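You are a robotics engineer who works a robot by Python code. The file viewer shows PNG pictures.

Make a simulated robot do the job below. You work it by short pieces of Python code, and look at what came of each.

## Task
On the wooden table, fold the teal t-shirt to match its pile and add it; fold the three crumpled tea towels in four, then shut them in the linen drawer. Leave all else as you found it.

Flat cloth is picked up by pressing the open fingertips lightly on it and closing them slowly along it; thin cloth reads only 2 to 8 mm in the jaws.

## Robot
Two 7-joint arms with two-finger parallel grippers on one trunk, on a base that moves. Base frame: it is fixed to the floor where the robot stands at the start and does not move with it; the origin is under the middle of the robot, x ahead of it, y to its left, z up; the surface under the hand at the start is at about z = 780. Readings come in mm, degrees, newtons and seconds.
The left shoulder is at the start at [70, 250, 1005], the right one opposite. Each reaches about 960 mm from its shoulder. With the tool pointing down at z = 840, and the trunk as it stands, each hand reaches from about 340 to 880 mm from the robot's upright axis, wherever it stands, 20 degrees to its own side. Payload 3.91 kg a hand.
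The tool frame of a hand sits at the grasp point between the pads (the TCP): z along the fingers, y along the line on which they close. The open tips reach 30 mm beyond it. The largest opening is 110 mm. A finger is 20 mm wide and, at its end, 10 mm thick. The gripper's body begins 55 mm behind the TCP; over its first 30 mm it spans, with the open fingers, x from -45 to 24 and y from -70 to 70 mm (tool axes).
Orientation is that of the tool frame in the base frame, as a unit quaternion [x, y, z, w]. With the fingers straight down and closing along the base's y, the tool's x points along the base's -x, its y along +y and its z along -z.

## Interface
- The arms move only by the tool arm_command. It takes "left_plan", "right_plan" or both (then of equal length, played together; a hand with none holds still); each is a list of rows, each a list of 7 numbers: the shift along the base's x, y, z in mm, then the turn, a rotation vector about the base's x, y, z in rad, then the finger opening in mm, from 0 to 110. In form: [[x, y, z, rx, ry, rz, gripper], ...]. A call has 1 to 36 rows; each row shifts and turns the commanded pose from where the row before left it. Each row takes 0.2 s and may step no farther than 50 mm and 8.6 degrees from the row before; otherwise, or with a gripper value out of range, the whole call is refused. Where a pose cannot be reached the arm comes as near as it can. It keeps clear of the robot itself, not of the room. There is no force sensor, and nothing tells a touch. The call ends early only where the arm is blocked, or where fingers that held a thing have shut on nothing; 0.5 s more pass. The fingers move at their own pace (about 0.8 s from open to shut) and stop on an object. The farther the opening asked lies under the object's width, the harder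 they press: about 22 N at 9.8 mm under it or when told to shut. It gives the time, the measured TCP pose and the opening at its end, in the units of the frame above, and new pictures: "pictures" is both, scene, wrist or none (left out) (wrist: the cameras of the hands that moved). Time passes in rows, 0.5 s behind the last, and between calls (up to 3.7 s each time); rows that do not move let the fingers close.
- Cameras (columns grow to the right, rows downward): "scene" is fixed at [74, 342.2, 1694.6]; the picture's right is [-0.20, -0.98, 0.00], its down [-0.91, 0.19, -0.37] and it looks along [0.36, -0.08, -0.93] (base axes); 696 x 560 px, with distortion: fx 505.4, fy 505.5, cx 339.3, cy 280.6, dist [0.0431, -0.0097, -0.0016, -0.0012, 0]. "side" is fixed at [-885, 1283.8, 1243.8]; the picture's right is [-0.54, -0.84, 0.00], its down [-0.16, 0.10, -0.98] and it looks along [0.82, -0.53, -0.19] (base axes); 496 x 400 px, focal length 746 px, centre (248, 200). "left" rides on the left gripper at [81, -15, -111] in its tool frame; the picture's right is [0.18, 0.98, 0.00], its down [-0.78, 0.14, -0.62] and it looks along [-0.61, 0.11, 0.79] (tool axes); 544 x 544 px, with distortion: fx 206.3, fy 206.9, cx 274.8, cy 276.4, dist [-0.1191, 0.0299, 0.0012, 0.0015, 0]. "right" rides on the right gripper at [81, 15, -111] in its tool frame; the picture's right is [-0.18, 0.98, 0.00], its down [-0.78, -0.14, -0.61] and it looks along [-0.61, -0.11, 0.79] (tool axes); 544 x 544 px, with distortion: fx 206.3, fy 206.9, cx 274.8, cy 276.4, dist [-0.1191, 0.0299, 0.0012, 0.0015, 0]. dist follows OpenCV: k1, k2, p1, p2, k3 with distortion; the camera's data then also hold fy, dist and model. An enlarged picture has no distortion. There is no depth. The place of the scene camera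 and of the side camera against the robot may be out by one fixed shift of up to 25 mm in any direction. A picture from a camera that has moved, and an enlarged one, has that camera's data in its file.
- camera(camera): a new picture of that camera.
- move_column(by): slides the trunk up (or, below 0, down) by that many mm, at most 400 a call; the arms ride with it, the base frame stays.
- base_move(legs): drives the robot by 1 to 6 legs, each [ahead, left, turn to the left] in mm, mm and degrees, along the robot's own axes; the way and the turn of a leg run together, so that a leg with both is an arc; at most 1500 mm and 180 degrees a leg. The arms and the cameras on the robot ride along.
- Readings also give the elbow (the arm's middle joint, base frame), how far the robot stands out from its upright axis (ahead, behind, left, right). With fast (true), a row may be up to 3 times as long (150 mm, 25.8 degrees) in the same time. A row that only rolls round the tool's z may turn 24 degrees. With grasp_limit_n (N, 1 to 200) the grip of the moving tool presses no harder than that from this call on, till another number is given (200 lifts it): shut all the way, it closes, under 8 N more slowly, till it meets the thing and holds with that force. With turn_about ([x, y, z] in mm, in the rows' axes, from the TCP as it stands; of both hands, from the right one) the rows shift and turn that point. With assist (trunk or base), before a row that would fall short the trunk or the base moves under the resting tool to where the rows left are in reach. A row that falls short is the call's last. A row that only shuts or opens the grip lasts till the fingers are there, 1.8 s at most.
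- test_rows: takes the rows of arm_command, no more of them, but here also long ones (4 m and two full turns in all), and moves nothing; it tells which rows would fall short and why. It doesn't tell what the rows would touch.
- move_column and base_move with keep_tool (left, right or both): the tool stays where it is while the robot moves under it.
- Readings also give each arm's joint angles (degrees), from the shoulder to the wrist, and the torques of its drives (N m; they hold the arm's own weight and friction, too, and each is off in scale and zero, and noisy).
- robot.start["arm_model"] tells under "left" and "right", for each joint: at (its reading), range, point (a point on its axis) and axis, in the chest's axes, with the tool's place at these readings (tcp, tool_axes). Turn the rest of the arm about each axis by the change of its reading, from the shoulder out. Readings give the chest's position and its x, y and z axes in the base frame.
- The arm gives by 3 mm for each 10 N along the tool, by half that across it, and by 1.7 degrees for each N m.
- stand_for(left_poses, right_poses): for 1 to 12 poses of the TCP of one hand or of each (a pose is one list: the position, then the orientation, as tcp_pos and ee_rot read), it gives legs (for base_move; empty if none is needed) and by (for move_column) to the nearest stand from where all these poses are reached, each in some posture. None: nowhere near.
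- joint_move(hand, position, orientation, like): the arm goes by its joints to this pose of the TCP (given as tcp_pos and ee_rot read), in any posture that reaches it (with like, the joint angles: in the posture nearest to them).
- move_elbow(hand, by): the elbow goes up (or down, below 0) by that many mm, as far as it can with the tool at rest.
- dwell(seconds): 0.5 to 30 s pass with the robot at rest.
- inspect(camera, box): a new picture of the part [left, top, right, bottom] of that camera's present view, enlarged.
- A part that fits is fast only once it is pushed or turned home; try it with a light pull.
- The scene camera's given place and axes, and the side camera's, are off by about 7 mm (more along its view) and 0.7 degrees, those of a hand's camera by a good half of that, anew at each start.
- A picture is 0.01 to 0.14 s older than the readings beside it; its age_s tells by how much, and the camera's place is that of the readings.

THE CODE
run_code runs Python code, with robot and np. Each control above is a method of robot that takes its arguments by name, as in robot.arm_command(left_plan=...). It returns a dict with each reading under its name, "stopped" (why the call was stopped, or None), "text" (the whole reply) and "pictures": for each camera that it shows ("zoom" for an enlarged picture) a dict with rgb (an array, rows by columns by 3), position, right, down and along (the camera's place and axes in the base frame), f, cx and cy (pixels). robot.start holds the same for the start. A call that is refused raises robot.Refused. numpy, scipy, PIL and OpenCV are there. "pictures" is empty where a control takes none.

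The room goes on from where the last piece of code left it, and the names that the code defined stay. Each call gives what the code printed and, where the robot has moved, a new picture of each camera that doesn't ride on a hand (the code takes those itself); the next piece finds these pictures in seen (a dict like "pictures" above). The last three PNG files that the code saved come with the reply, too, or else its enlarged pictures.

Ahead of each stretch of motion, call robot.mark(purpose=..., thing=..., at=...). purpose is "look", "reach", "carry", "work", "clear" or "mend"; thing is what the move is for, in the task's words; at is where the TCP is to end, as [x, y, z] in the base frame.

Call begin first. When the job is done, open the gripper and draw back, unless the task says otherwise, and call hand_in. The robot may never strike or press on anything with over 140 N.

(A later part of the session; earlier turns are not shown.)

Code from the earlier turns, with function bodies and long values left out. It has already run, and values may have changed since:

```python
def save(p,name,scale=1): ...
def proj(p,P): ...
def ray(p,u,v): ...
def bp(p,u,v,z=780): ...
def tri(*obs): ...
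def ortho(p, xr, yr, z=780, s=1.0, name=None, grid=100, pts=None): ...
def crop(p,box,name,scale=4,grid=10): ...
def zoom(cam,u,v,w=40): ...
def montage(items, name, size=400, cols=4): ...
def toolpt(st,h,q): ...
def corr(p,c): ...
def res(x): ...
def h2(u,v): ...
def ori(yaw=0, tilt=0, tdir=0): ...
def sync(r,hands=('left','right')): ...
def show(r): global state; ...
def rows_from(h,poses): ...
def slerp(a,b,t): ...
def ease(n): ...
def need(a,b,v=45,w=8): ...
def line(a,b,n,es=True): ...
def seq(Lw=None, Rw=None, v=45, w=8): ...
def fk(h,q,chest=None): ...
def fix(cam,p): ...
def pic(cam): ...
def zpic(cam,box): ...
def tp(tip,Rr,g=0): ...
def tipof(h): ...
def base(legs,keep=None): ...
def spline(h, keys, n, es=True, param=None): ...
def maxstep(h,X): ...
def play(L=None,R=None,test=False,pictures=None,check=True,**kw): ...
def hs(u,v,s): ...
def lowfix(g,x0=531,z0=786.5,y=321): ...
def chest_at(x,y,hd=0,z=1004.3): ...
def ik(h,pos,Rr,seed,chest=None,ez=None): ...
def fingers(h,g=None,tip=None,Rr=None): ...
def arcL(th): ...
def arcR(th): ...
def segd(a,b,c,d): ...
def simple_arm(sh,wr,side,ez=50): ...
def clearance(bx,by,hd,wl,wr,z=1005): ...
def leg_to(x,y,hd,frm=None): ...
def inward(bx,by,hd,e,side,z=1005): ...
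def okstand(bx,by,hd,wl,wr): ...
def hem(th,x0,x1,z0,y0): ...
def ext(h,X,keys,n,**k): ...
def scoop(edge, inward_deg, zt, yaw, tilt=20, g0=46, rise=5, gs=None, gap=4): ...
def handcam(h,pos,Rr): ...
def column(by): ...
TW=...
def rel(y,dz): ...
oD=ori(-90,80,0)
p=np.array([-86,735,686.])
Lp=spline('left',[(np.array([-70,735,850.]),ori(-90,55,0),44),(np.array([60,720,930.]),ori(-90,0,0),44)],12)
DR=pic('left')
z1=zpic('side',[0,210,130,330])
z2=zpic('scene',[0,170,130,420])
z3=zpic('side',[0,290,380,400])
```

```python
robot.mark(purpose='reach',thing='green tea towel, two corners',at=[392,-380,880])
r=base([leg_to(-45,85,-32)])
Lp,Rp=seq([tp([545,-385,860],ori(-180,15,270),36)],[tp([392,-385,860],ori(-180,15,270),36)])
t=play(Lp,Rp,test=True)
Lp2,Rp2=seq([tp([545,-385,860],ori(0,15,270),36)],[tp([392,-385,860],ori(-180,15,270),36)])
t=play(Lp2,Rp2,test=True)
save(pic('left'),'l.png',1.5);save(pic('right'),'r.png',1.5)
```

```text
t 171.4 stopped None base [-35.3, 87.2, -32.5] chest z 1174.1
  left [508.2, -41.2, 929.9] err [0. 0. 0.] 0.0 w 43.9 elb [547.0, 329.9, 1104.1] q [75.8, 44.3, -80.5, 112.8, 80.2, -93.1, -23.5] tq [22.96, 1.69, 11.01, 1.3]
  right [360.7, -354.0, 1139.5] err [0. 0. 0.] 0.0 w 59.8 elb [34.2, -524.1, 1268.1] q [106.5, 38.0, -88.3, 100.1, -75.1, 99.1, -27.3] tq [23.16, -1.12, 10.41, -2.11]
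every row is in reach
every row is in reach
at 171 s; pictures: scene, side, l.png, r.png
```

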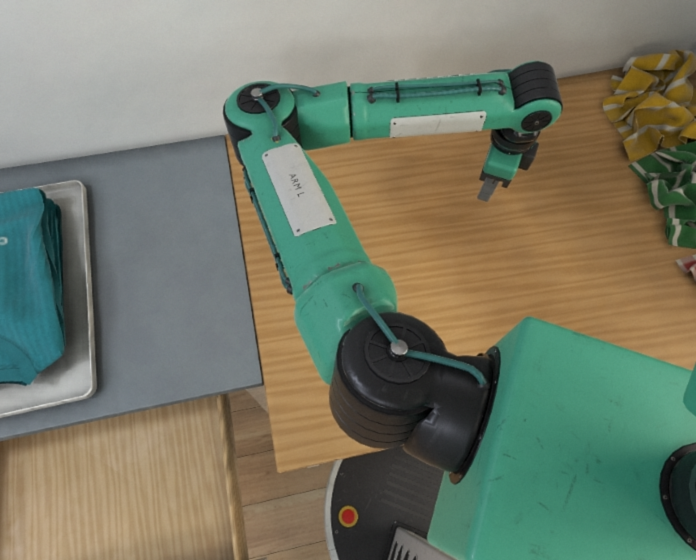

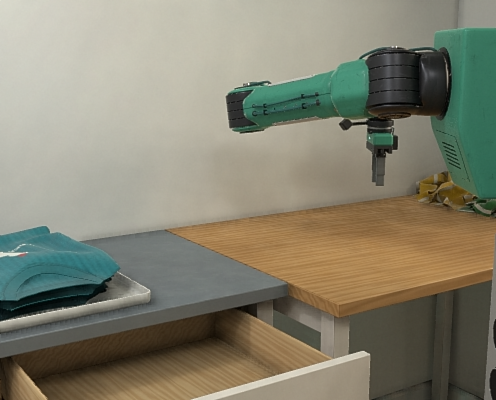

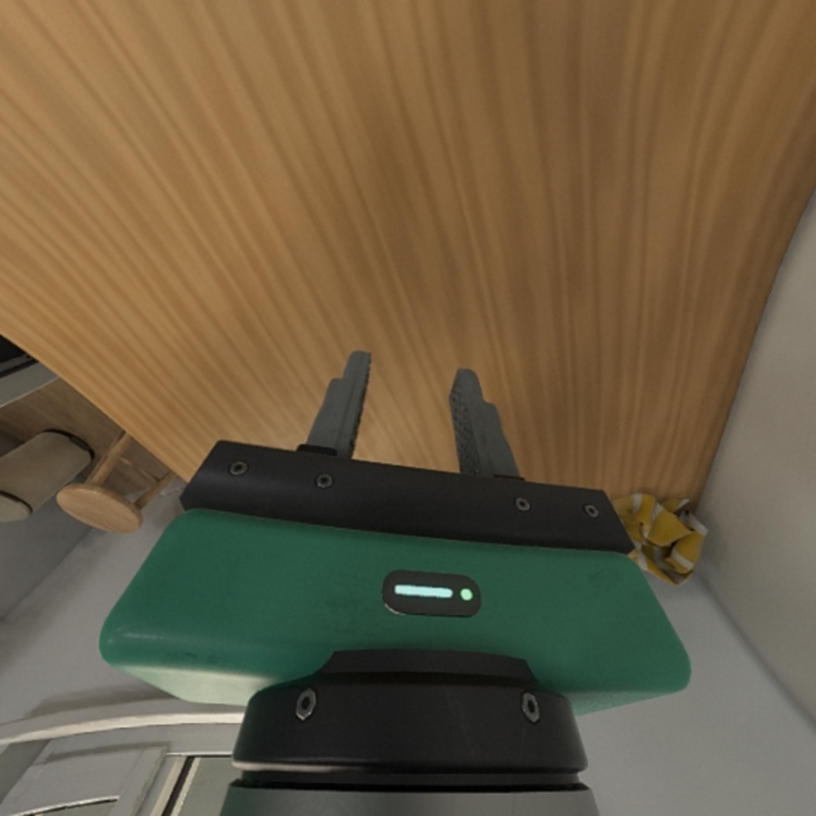

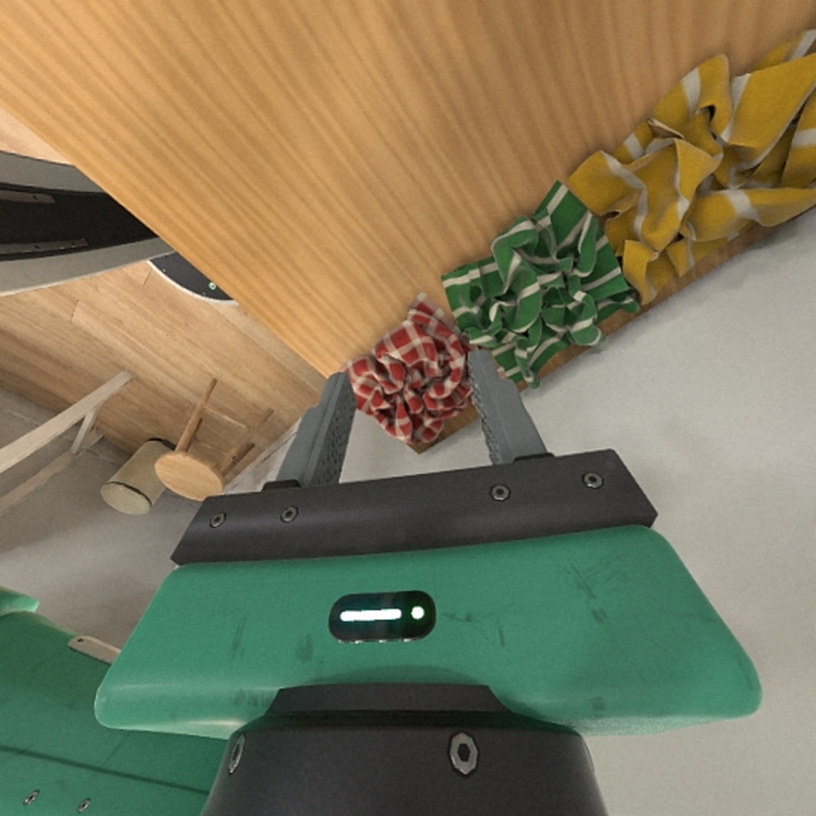

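```python
zr=zpic('right',[280,100,440,260]); save(zr,'z1.png',2)
zs=zpic('scene',[615,140,696,290])
ortho(zr,(320,620),(-560,-340),z=783,name='o1.png',s=3.5,grid=20)
ortho(zs,(320,620),(-560,-340),z=781,name='o2.png',s=3.5,grid=20)
TW['ry']=zpic('right',[370,0,544,210])
```

```text
at 171 s; pictures: z1.png, o1.png, o2.png
```

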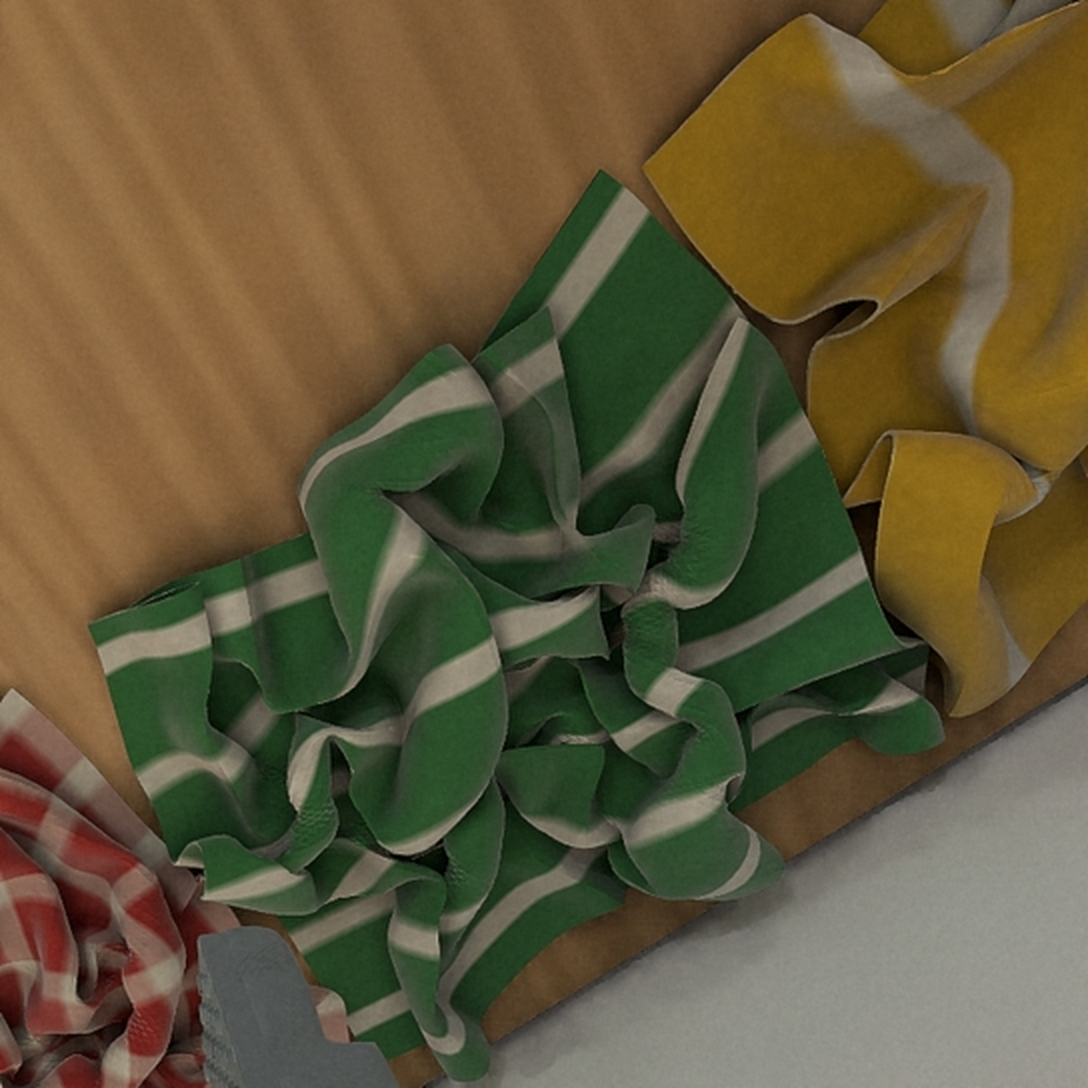

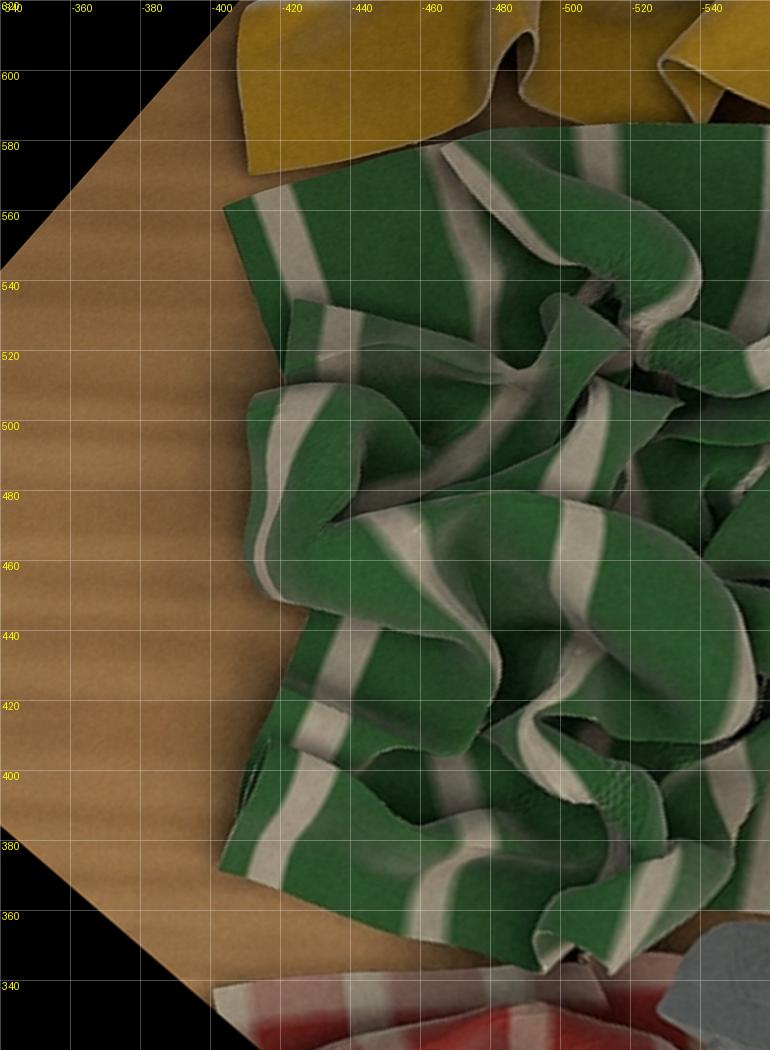

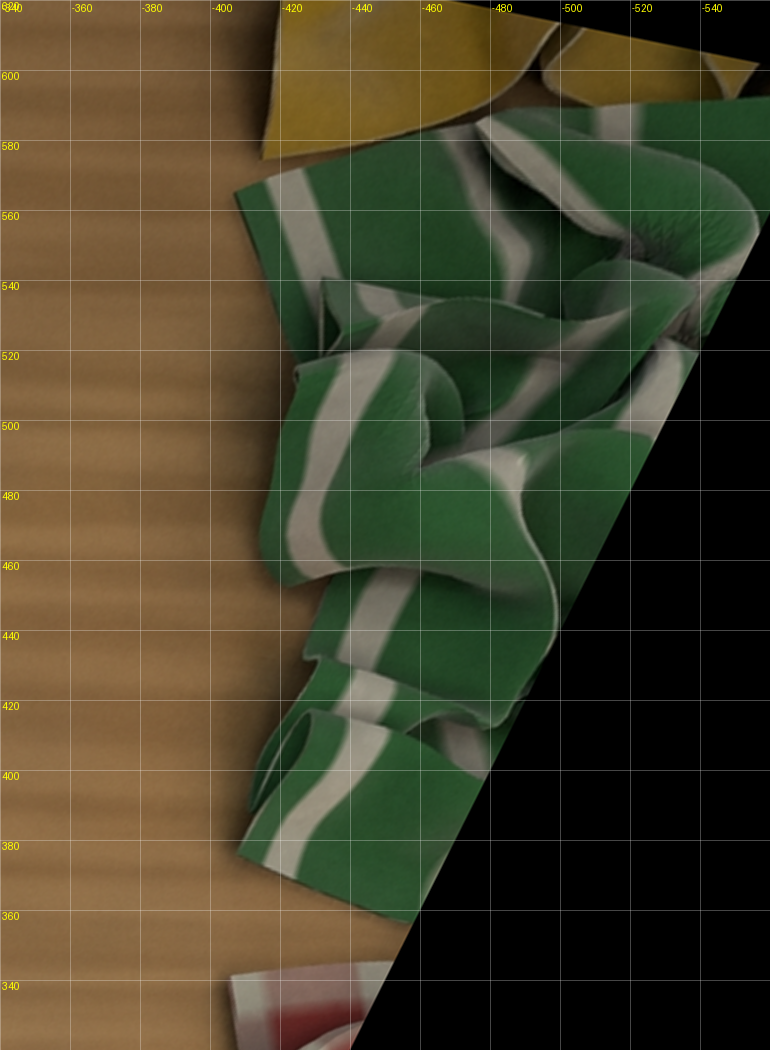

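```python
robot.mark(purpose='reach',thing='green tea towel, two corners',at=[375,-416,850])
r=base([leg_to(-10,72,-45)])
def corner_grip(c,head,zt,tilt=3,g0=32,gap=2,rise=0.5,yaw=None):
    return scoop(c,head,zt,(head-450) if yaw is None else yaw,tilt=tilt,g0=g0,rise=rise,gs=[25,18,12],gap=gap)
atL,clL=corner_grip([561,-404],248,776.5); atR,clR=corner_grip([372,-402],282,780)
Lp=spline('left',[atL(32,75),atL(32,42)],12); Rp=spline('right',[atR(32,80),atR(32,42)],12)
print(maxstep('left',Lp),maxstep('right',Rp))
r=play(Lp,Rp)
pl=pic('left');pr=pic('right')
ortho(pl,(490,630),(-490,-350),z=780,name='o1.png',s=5,grid=20,pts=fingers('left'))
ortho(pr,(310,450),(-490,-350),z=784,name='o2.png',s=5,grid=20,pts=fingers('right'))
```

```text
t 172.7 stopped None base [-7.6, 71.2, -44.8] chest z 1173.9
  left [492.9, -169.2, 930.9] err [0. 0. 0.] 0.0 w 43.9 elb [611.0, 184.0, 1104.2] q [75.9, 44.3, -80.5, 112.9, 80.2, -93.1, -23.4] tq [22.17, 1.12, 10.97, 0.98]
  right [281.0, -442.5, 1141.2] err [0. 0. 0.] 0.0 w 59.8 elb [-73.9, -539.8, 1268.0] q [106.5, 38.1, -88.2, 100.2, -75.1, 99.1, -27.2] tq [22.02, -2.09, 9.61, -2.75]
(np.float64(44.1), np.float64(6.6)) (np.float64(30.3), np.float64(3.6))
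t 175.5 stopped None base [-7.6, 71.2, -44.8] chest z 1174.9
  left [556.9, -416.2, 849.1] err [ 0.5 -0.7 -0.2] 0.2 w 31.9 elb [527.0, -36.0, 1081.2] q [75.9, 10.0, -83.7, 53.7, 77.7, -81.8, -114.1] tq [31.39, -0.44, 9.25, 1.54]
  right [374.6, -415.1, 851.5] err [ 0.  -1.  -1.3] 0.3 w 32.4 elb [30.1, -519.0, 1136.0] q [84.7, 23.7, -101.9, 89.4, -98.1, 76.5, 10.7] tq [25.92, 0.38, 9.8, 0.89]
at 175 s; pictures: scene, side, o1.png, o2.png
```

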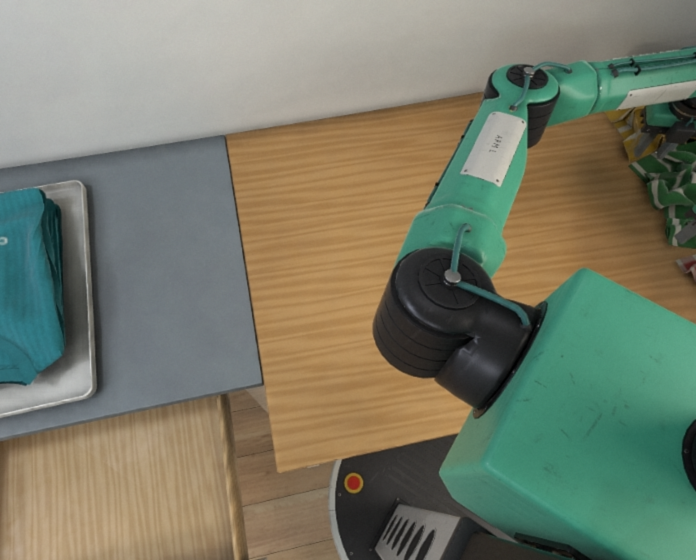

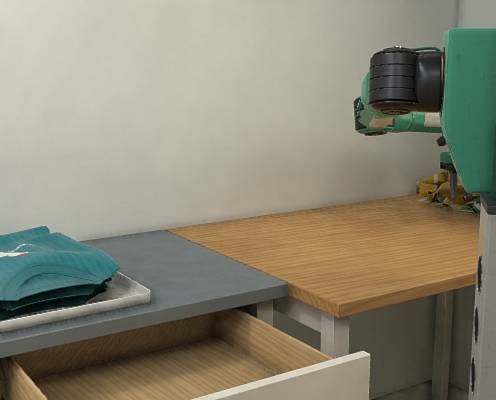

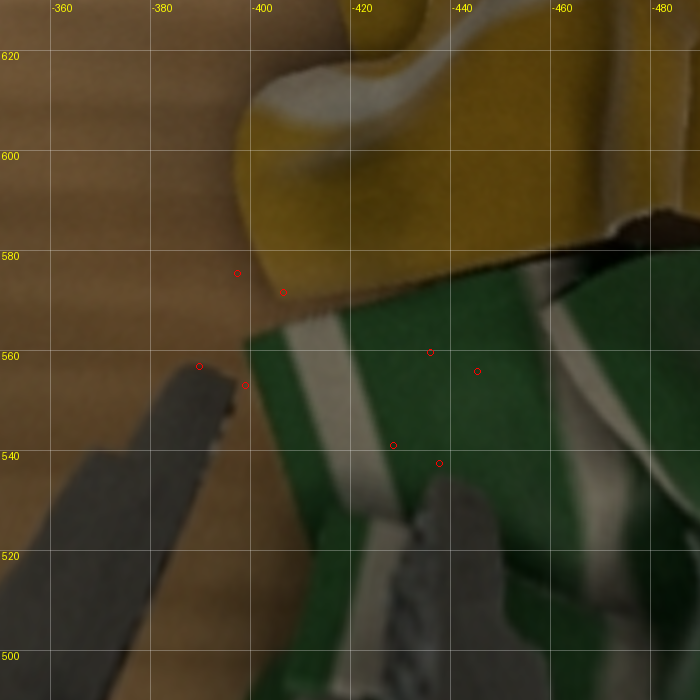

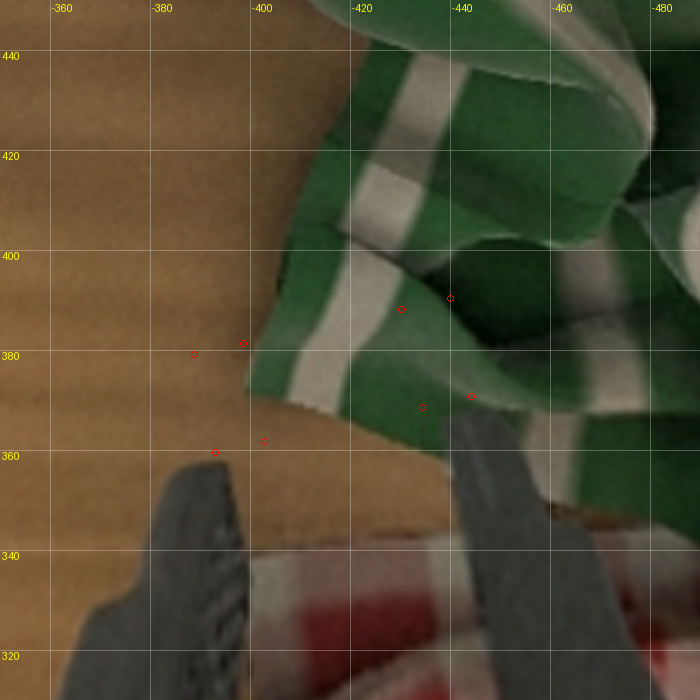

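```python
atL,clL=corner_grip([554.5,-398],265,776.3); atR,clR=corner_grip([370,-399],280,780)
Lp=spline('left',[atL(32,14),atL(32)],5)+[atL(32)]; Rp=spline('right',[atR(32,14),atR(32)],5)+[atR(32)]
r=play(Lp,Rp)
eL=r['left_tcp_pos'][2]-Lp[-1][0][2]; eR=r['right_tcp_pos'][2]-Rp[-1][0][2]
if 1.2<eL<8 and 1.2<eR<8:
    robot.mark(purpose='work',thing='green tea towel: pinch two corners',at=clR[-1][0].tolist())
    r=play(clL,clR)
save(zpic('right',[190,170,360,330]),'r.png',1.5); save(zpic('left',[190,170,360,330]),'l.png',1.5)
```

```text
t 177.0 stopped None base [-7.6, 71.2, -44.8] chest z 1174.7
  left [553.7, -411.3, 810.1] err [ 0.3 -0.9  3. ] 0.3 w 31.7 elb [521.1, -35.1, 1062.0] q [73.2, 9.5, -85.2, 52.7, 75.7, -78.5, -96.6] tq [26.21, -0.42, 5.94, 1.02]
  right [373.1, -412.0, 813.8] err [ 0.9 -0.8  3. ] 0.1 w 32.4 elb [35.0, -514.0, 1118.0] q [82.1, 22.7, -104.1, 87.5, -100.1, 73.1, 13.0] tq [20.69, 0.46, 6.48, 0.27]
t 178.1 stopped None base [-7.6, 71.3, -44.8] chest z 1174.5
  left [553.2, -421.0, 810.1] err [ 0.7 -0.3  3.2] 0.2 w 4.3 elb [513.1, -46.0, 1061.9] q [73.4, 7.5, -85.0, 49.4, 75.7, -78.3, -98.2] tq [26.76, -0.67, 6.22, 0.55]
  right [375.1, -421.3, 814.2] err [1.1 0.1 3.6] 0.6 w 1.9 elb [33.0, -514.9, 1118.1] q [82.1, 23.0, -103.9, 86.3, -99.8, 72.7, 11.3] tq [20.62, 0.55, 5.47, -0.7]
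at 178 s; pictures: scene, side, r.png, l.png
```

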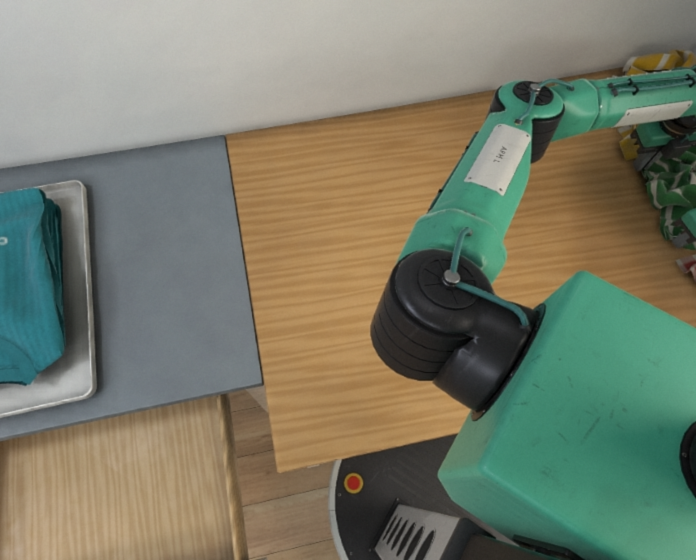

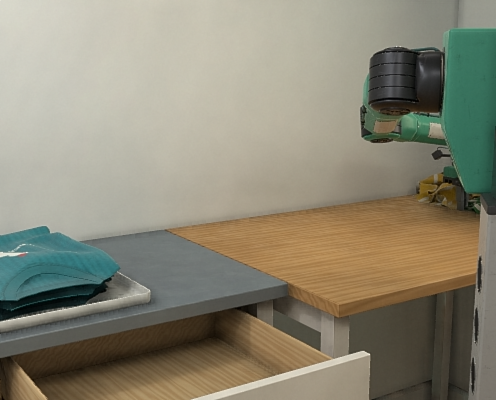

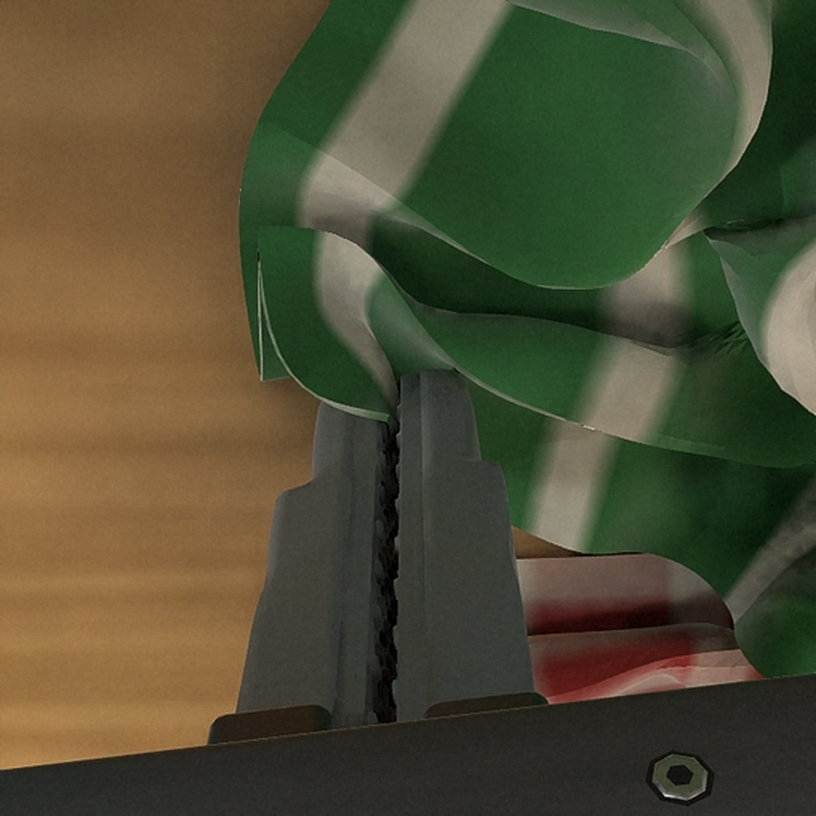

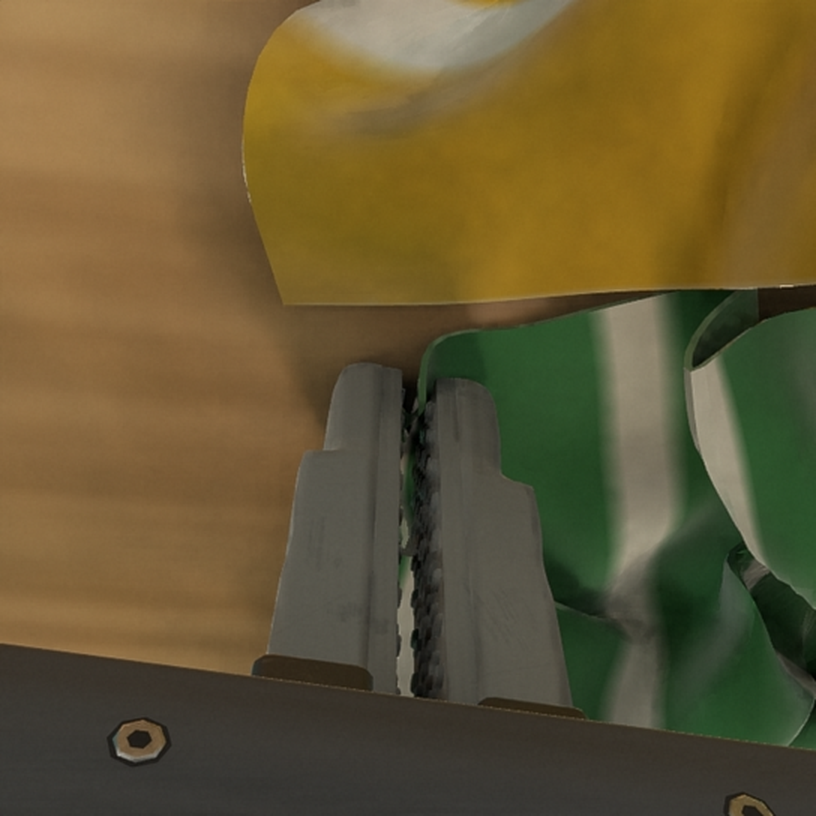

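```python
Lp=spline('left',[tp([556,-390,900],ori(-180)),tp([570,-270,1080],ori(-165)),tp([560,-120,1200],ori(-150))],14)
Rp=spline('right',[tp([372,-395,903],ori(-168)),tp([330,-345,1083],ori(-160)),tp([275,-285,1203],ori(-150))],14)
robot.mark(purpose='work',thing='green tea towel: lift and spread it',at=Rp[-1][0].tolist())
r=play(Lp,Rp)
save(pic('left'),'l.png',1.5);save(pic('right'),'r.png',1.5); save(zpic('side',[330,20,496,240]),'z1.png',2)
```

```text
t 181.9 stopped None base [-7.6, 71.2, -44.8] chest z 1174.5
  left [560.9, -120.0, 1229.6] err [ 0.9 -0.  -0.4] 0.3 w 1.9 elb [593.0, 233.0, 1307.9] q [118.6, 48.8, -90.8, 99.9, 112.7, -106.9, -50.9] tq [20.98, -4.72, 10.23, -2.56]
  right [275.1, -286.1, 1232.2] err [ 0.1 -1.1 -0.8] 0.2 w 1.9 elb [-16.1, -501.0, 1339.0] q [116.2, 26.8, -81.4, 106.5, -61.3, 101.9, 10.1] tq [21.21, 1.13, 9.64, -4.03]
at 183 s; pictures: scene, side, l.png, r.png, z1.png
```

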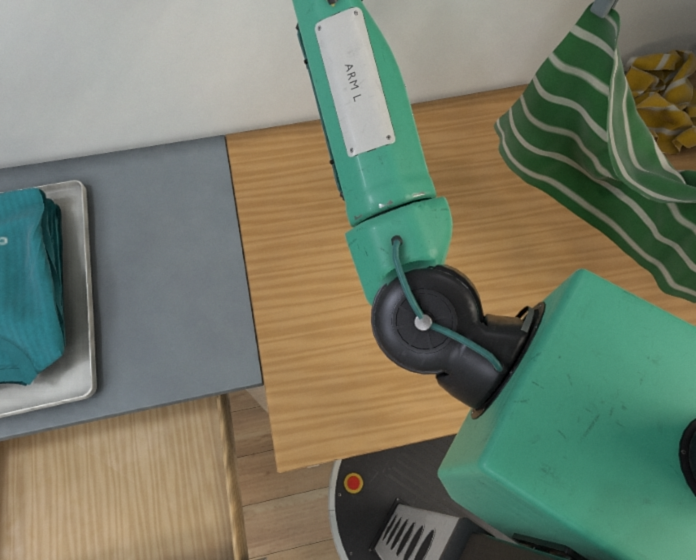

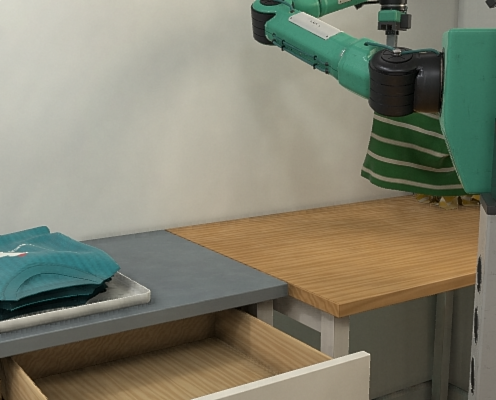

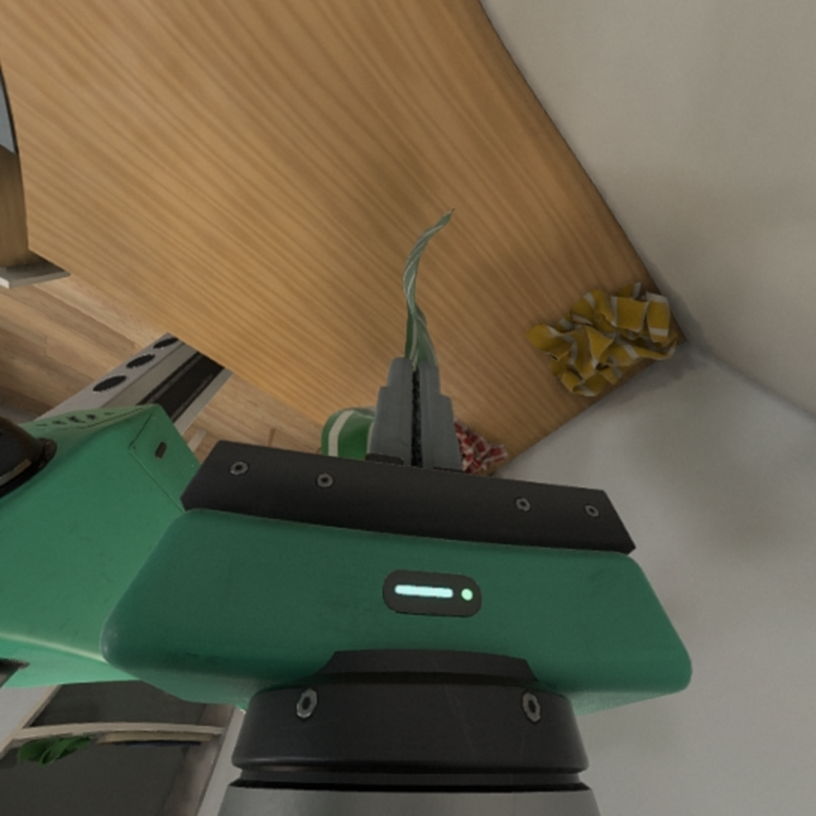

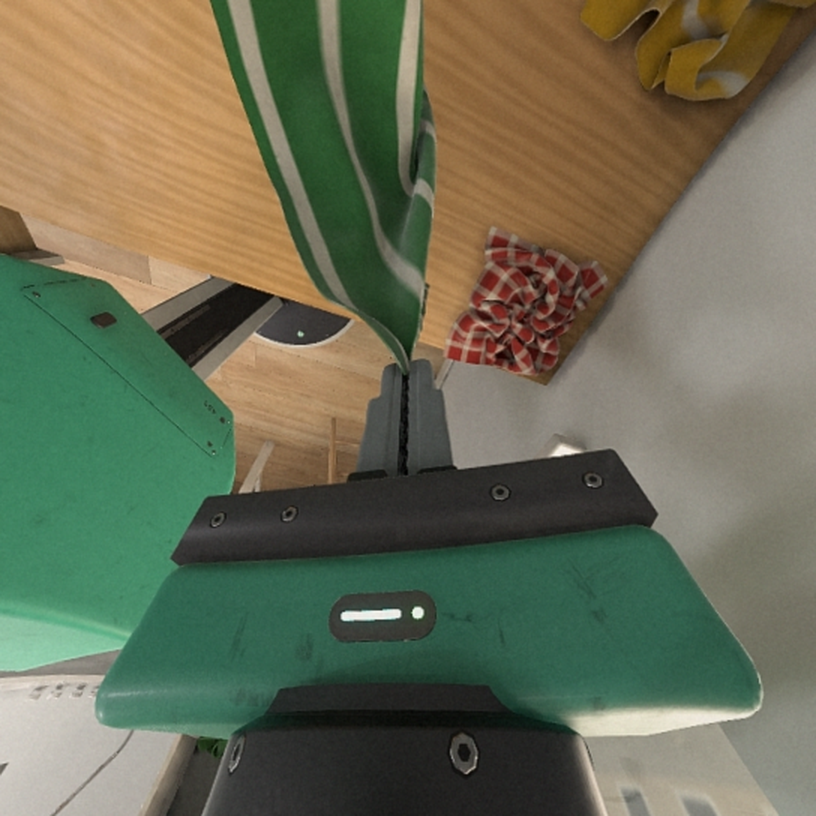

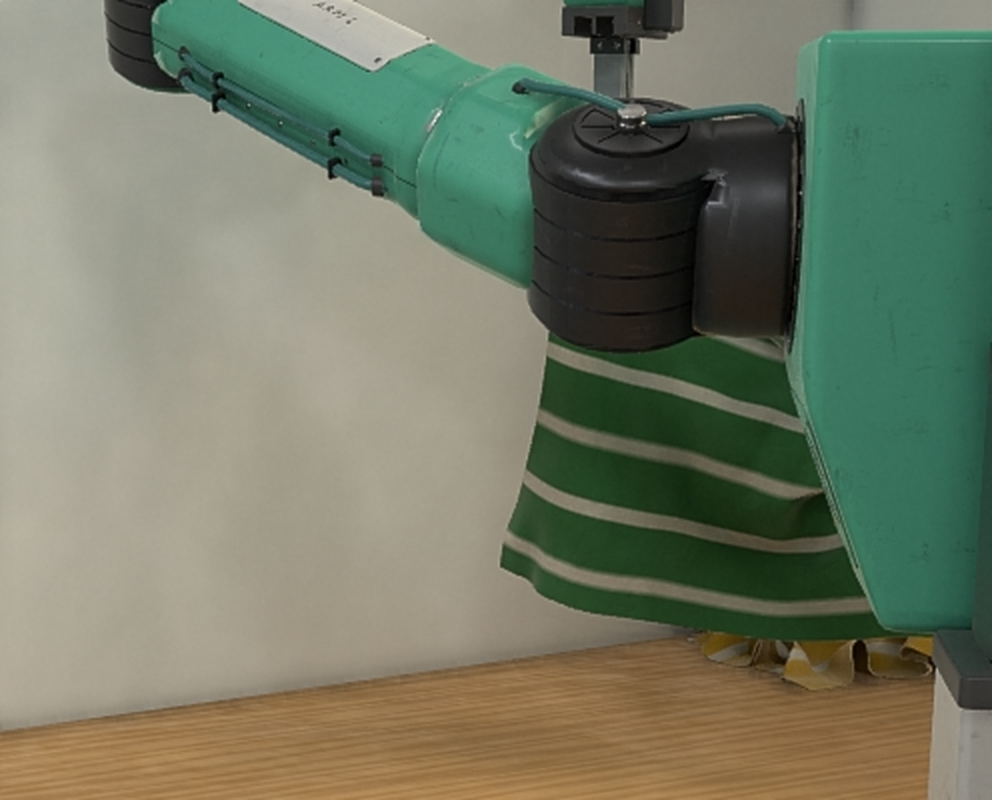

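```python
robot.mark(purpose='work',thing='green tea towel: spread it',at=[330,-120,1170])
r=base([leg_to(-130,100,0)])
Lp,Rp=seq([tp([330,320,1160],ori(-90))],[tp([330,-120,1163],ori(-90))],v=30)
r=play(Lp,Rp)
save(pic('left'),'l.png',1.5);save(pic('right'),'r.png',1.5); save(zpic('side',[230,20,496,280]),'z1.png',2)
```

```text
t 185.7 stopped None base [-129.3, 102.6, -0.9] chest z 1174.5
  left [411.6, 357.7, 1230.1] err [0. 0. 0.] 0.0 w 1.9 elb [191.0, 635.0, 1308.1] q [118.6, 48.8, -90.7, 99.9, 112.7, -106.9, -50.9] tq [22.04, -4.24, 10.69, -2.27]
  right [321.1, 39.9, 1232.2] err [0. 0. 0.] 0.0 w 1.9 elb [260.1, -316.9, 1338.0] q [116.1, 26.9, -81.4, 106.6, -61.3, 101.9, 10.1] tq [20.85, -0.19, 9.16, -4.49]
t 188.3 stopped None base [-129.2, 102.5, -0.9] chest z 1173.5
  left [330.4, 319.2, 1189.8] err [ 0.4 -0.8 -0.2] 0.2 w 1.9 elb [175.1, 649.0, 1306.1] q [120.2, 51.6, -92.1, 117.0, 116.5, -100.6, -21.8] tq [19.18, -4.3, 9.94, -3.54]
  right [330.7, -120.0, 1193.2] err [0.7 0.  0.2] 0.4 w 1.9 elb [181.9, -445.9, 1282.0] q [112.8, 49.9, -83.0, 115.7, -65.8, 104.7, -20.9] tq [17.29, -3.44, 9.2, -3.85]
at 189 s; pictures: scene, side, l.png, r.png, z1.png
```

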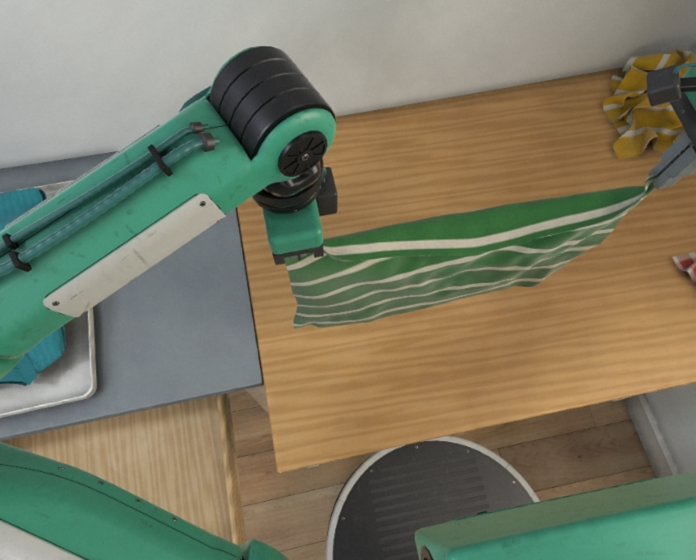

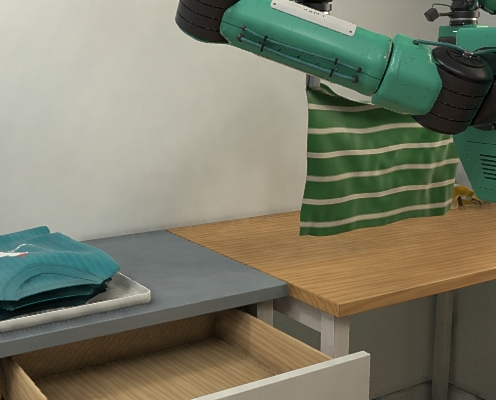

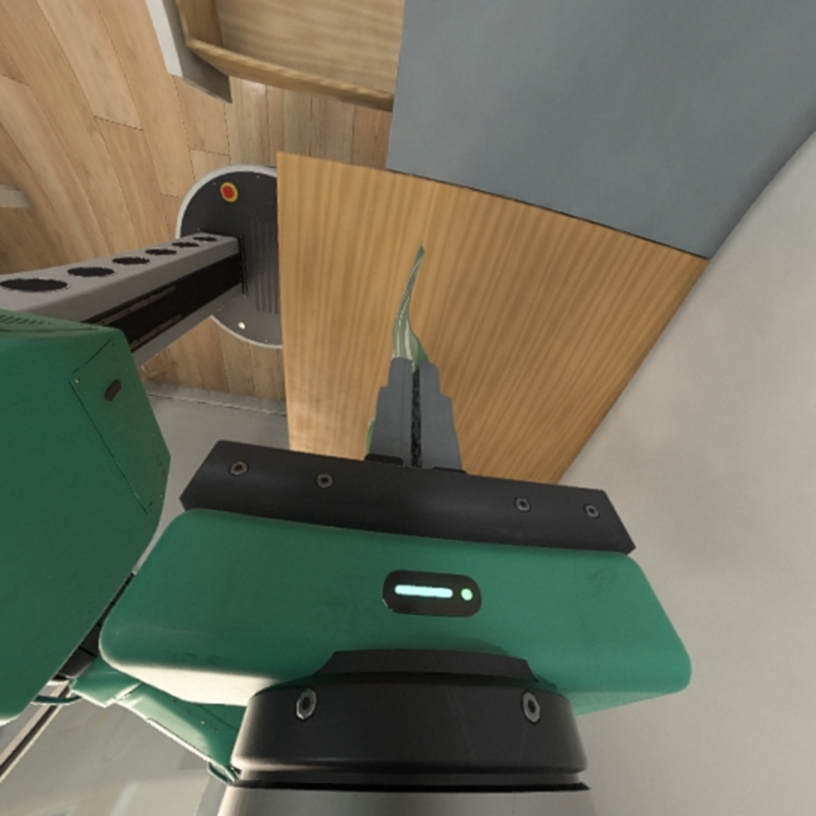

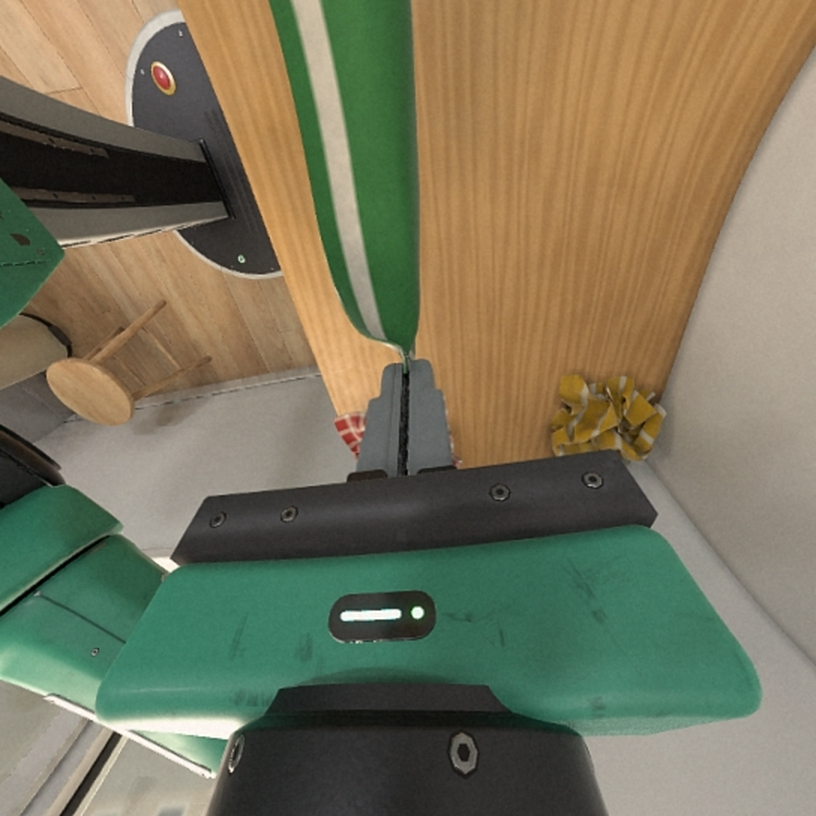

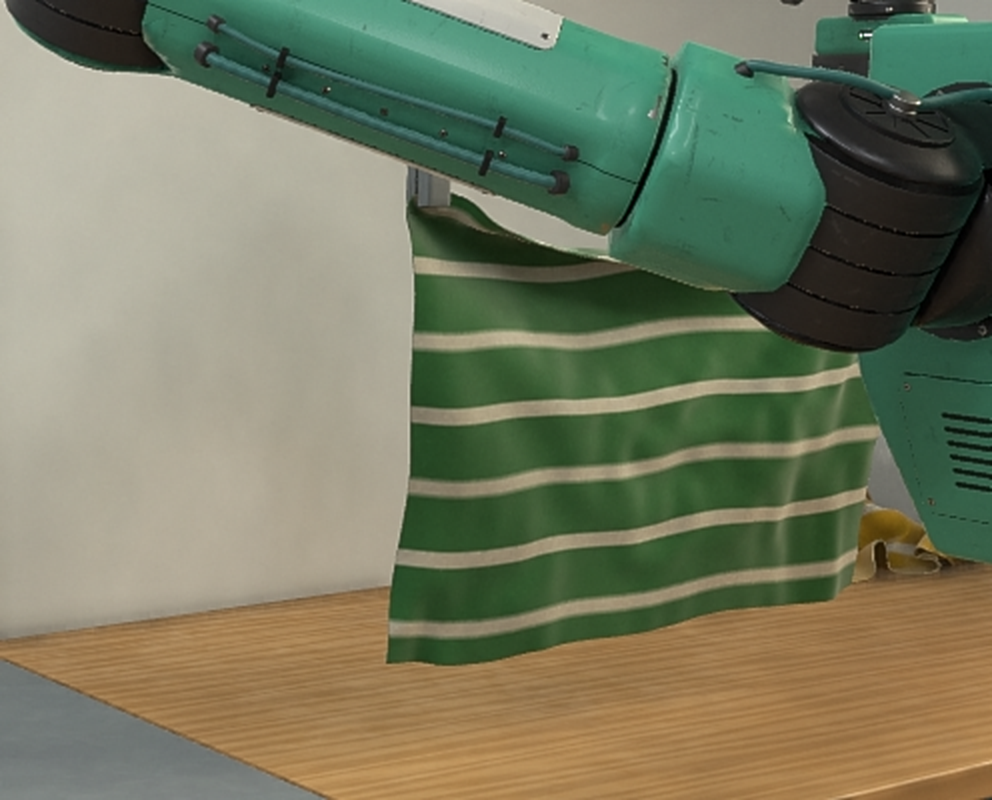

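```python
ps=pic('scene'); pd=pic('side'); zs=zpic('scene',[270,150,680,350]); save(zs,'z2.png',2); zd=zpic('side',[230,20,496,280])
print('BL',tri((ps,293.5,325),(zd,*hs(387,661,2))),'BR',tri((ps,535,286.5),(zd,*hs(852,594,2))))
pr=pic('right')
for (u,v) in((440,255),(480,250),(520,241),(560,229),(600,218)):
    print([bp(ps,u,v,z).round() for z in(1160,1140,1120)])
print([bp(pr,u/1.5,v/1.5,z).round() for (u,v) in((270,0),(305,180)) for z in(1160,1140,1120)])
```

```text
BL (array([337.72 , 343.634, 854.487]), [1.9, 1.9]) BR (array([318.379, -90.428, 853.43 ]), [6.2, 6.2])
[array([ 290.,  159., 1160.]), array([ 298.,  153., 1140.]), array([ 306.,  146., 1120.])]
[array([ 287.,  112., 1160.]), array([ 295.,  104., 1140.]), array([ 303.,   96., 1120.])]
[array([ 288.,   63., 1160.]), array([ 296.,   53., 1140.]), array([ 305.,   43., 1120.])]
[array([ 294.,   12., 1160.]), array([ 302.,    0., 1140.]), array([ 310.,  -12., 1120.])]
[array([ 298.,  -39., 1160.]), array([ 306.,  -53., 1140.]), array([ 315.,  -66., 1120.])]
[array([ 312.,   14., 1160.]), array([ 307.,   21., 1140.]), array([ 302.,   29., 1120.]), array([ 306.,  -30., 1160.]), array([ 300.,  -28., 1140.]), array([ 294.,  -26., 1120.])]
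at 190 s; pictures: z2.png
```

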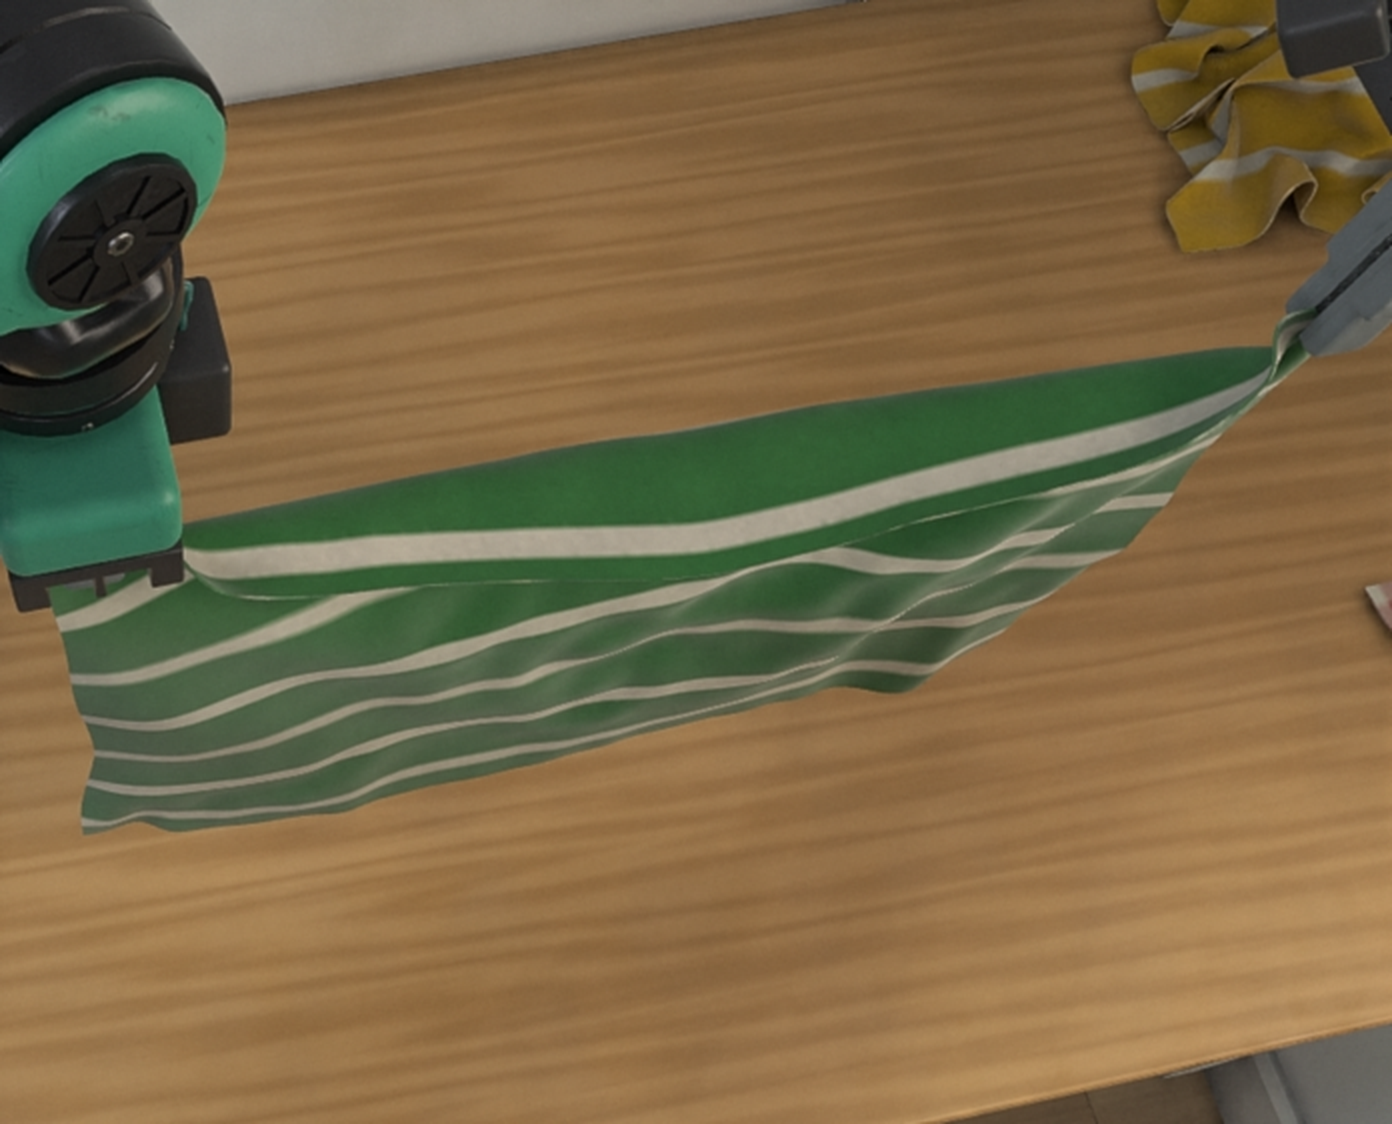

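```python
keys=[(262,1125),(262,1090),(330,1045),(440,962),(520,895)]
par=[0,80,120,200,340,440]
Lp=spline('left',[tp([x_,371,z_],ori(-90)) for x_,z_ in keys],16,param=par)
Rp=spline('right',[tp([x_,-75,z_+3],ori(-90)) for x_,z_ in keys],16,param=par)
robot.mark(purpose='work',thing='green tea towel: lay it flat',at=Rp[-1][0].tolist())
r=play(Lp,Rp)
ps=pic('scene'); ortho(ps,(200,700),(-200,450),z=782,name='o1.png',s=2,grid=50)
save(zpic('side',[200,130,450,290]),'z1.png',2); save(pic('right'),'r.png',1.5)
```

```text
t 194.1 stopped None base [-129.2, 102.5, -0.9] chest z 1175.4
  left [520.2, 370.8, 925.0] err [ 0.2 -0.2  0. ] 0.4 w 1.9 elb [245.0, 613.0, 1190.0] q [93.7, 44.5, -104.1, 89.3, 92.6, -78.5, -45.2] tq [25.94, -0.73, 11.79, -0.9]
  right [520.1, -75.1, 928.1] err [ 0.1 -0.1  0.1] 0.3 w 1.9 elb [279.1, -355.8, 1174.0] q [90.1, 33.0, -98.3, 86.7, -89.4, 81.6, -36.9] tq [26.61, 0.22, 10.56, -1.23]
at 195 s; pictures: scene, side, o1.png, z1.png, r.png
```

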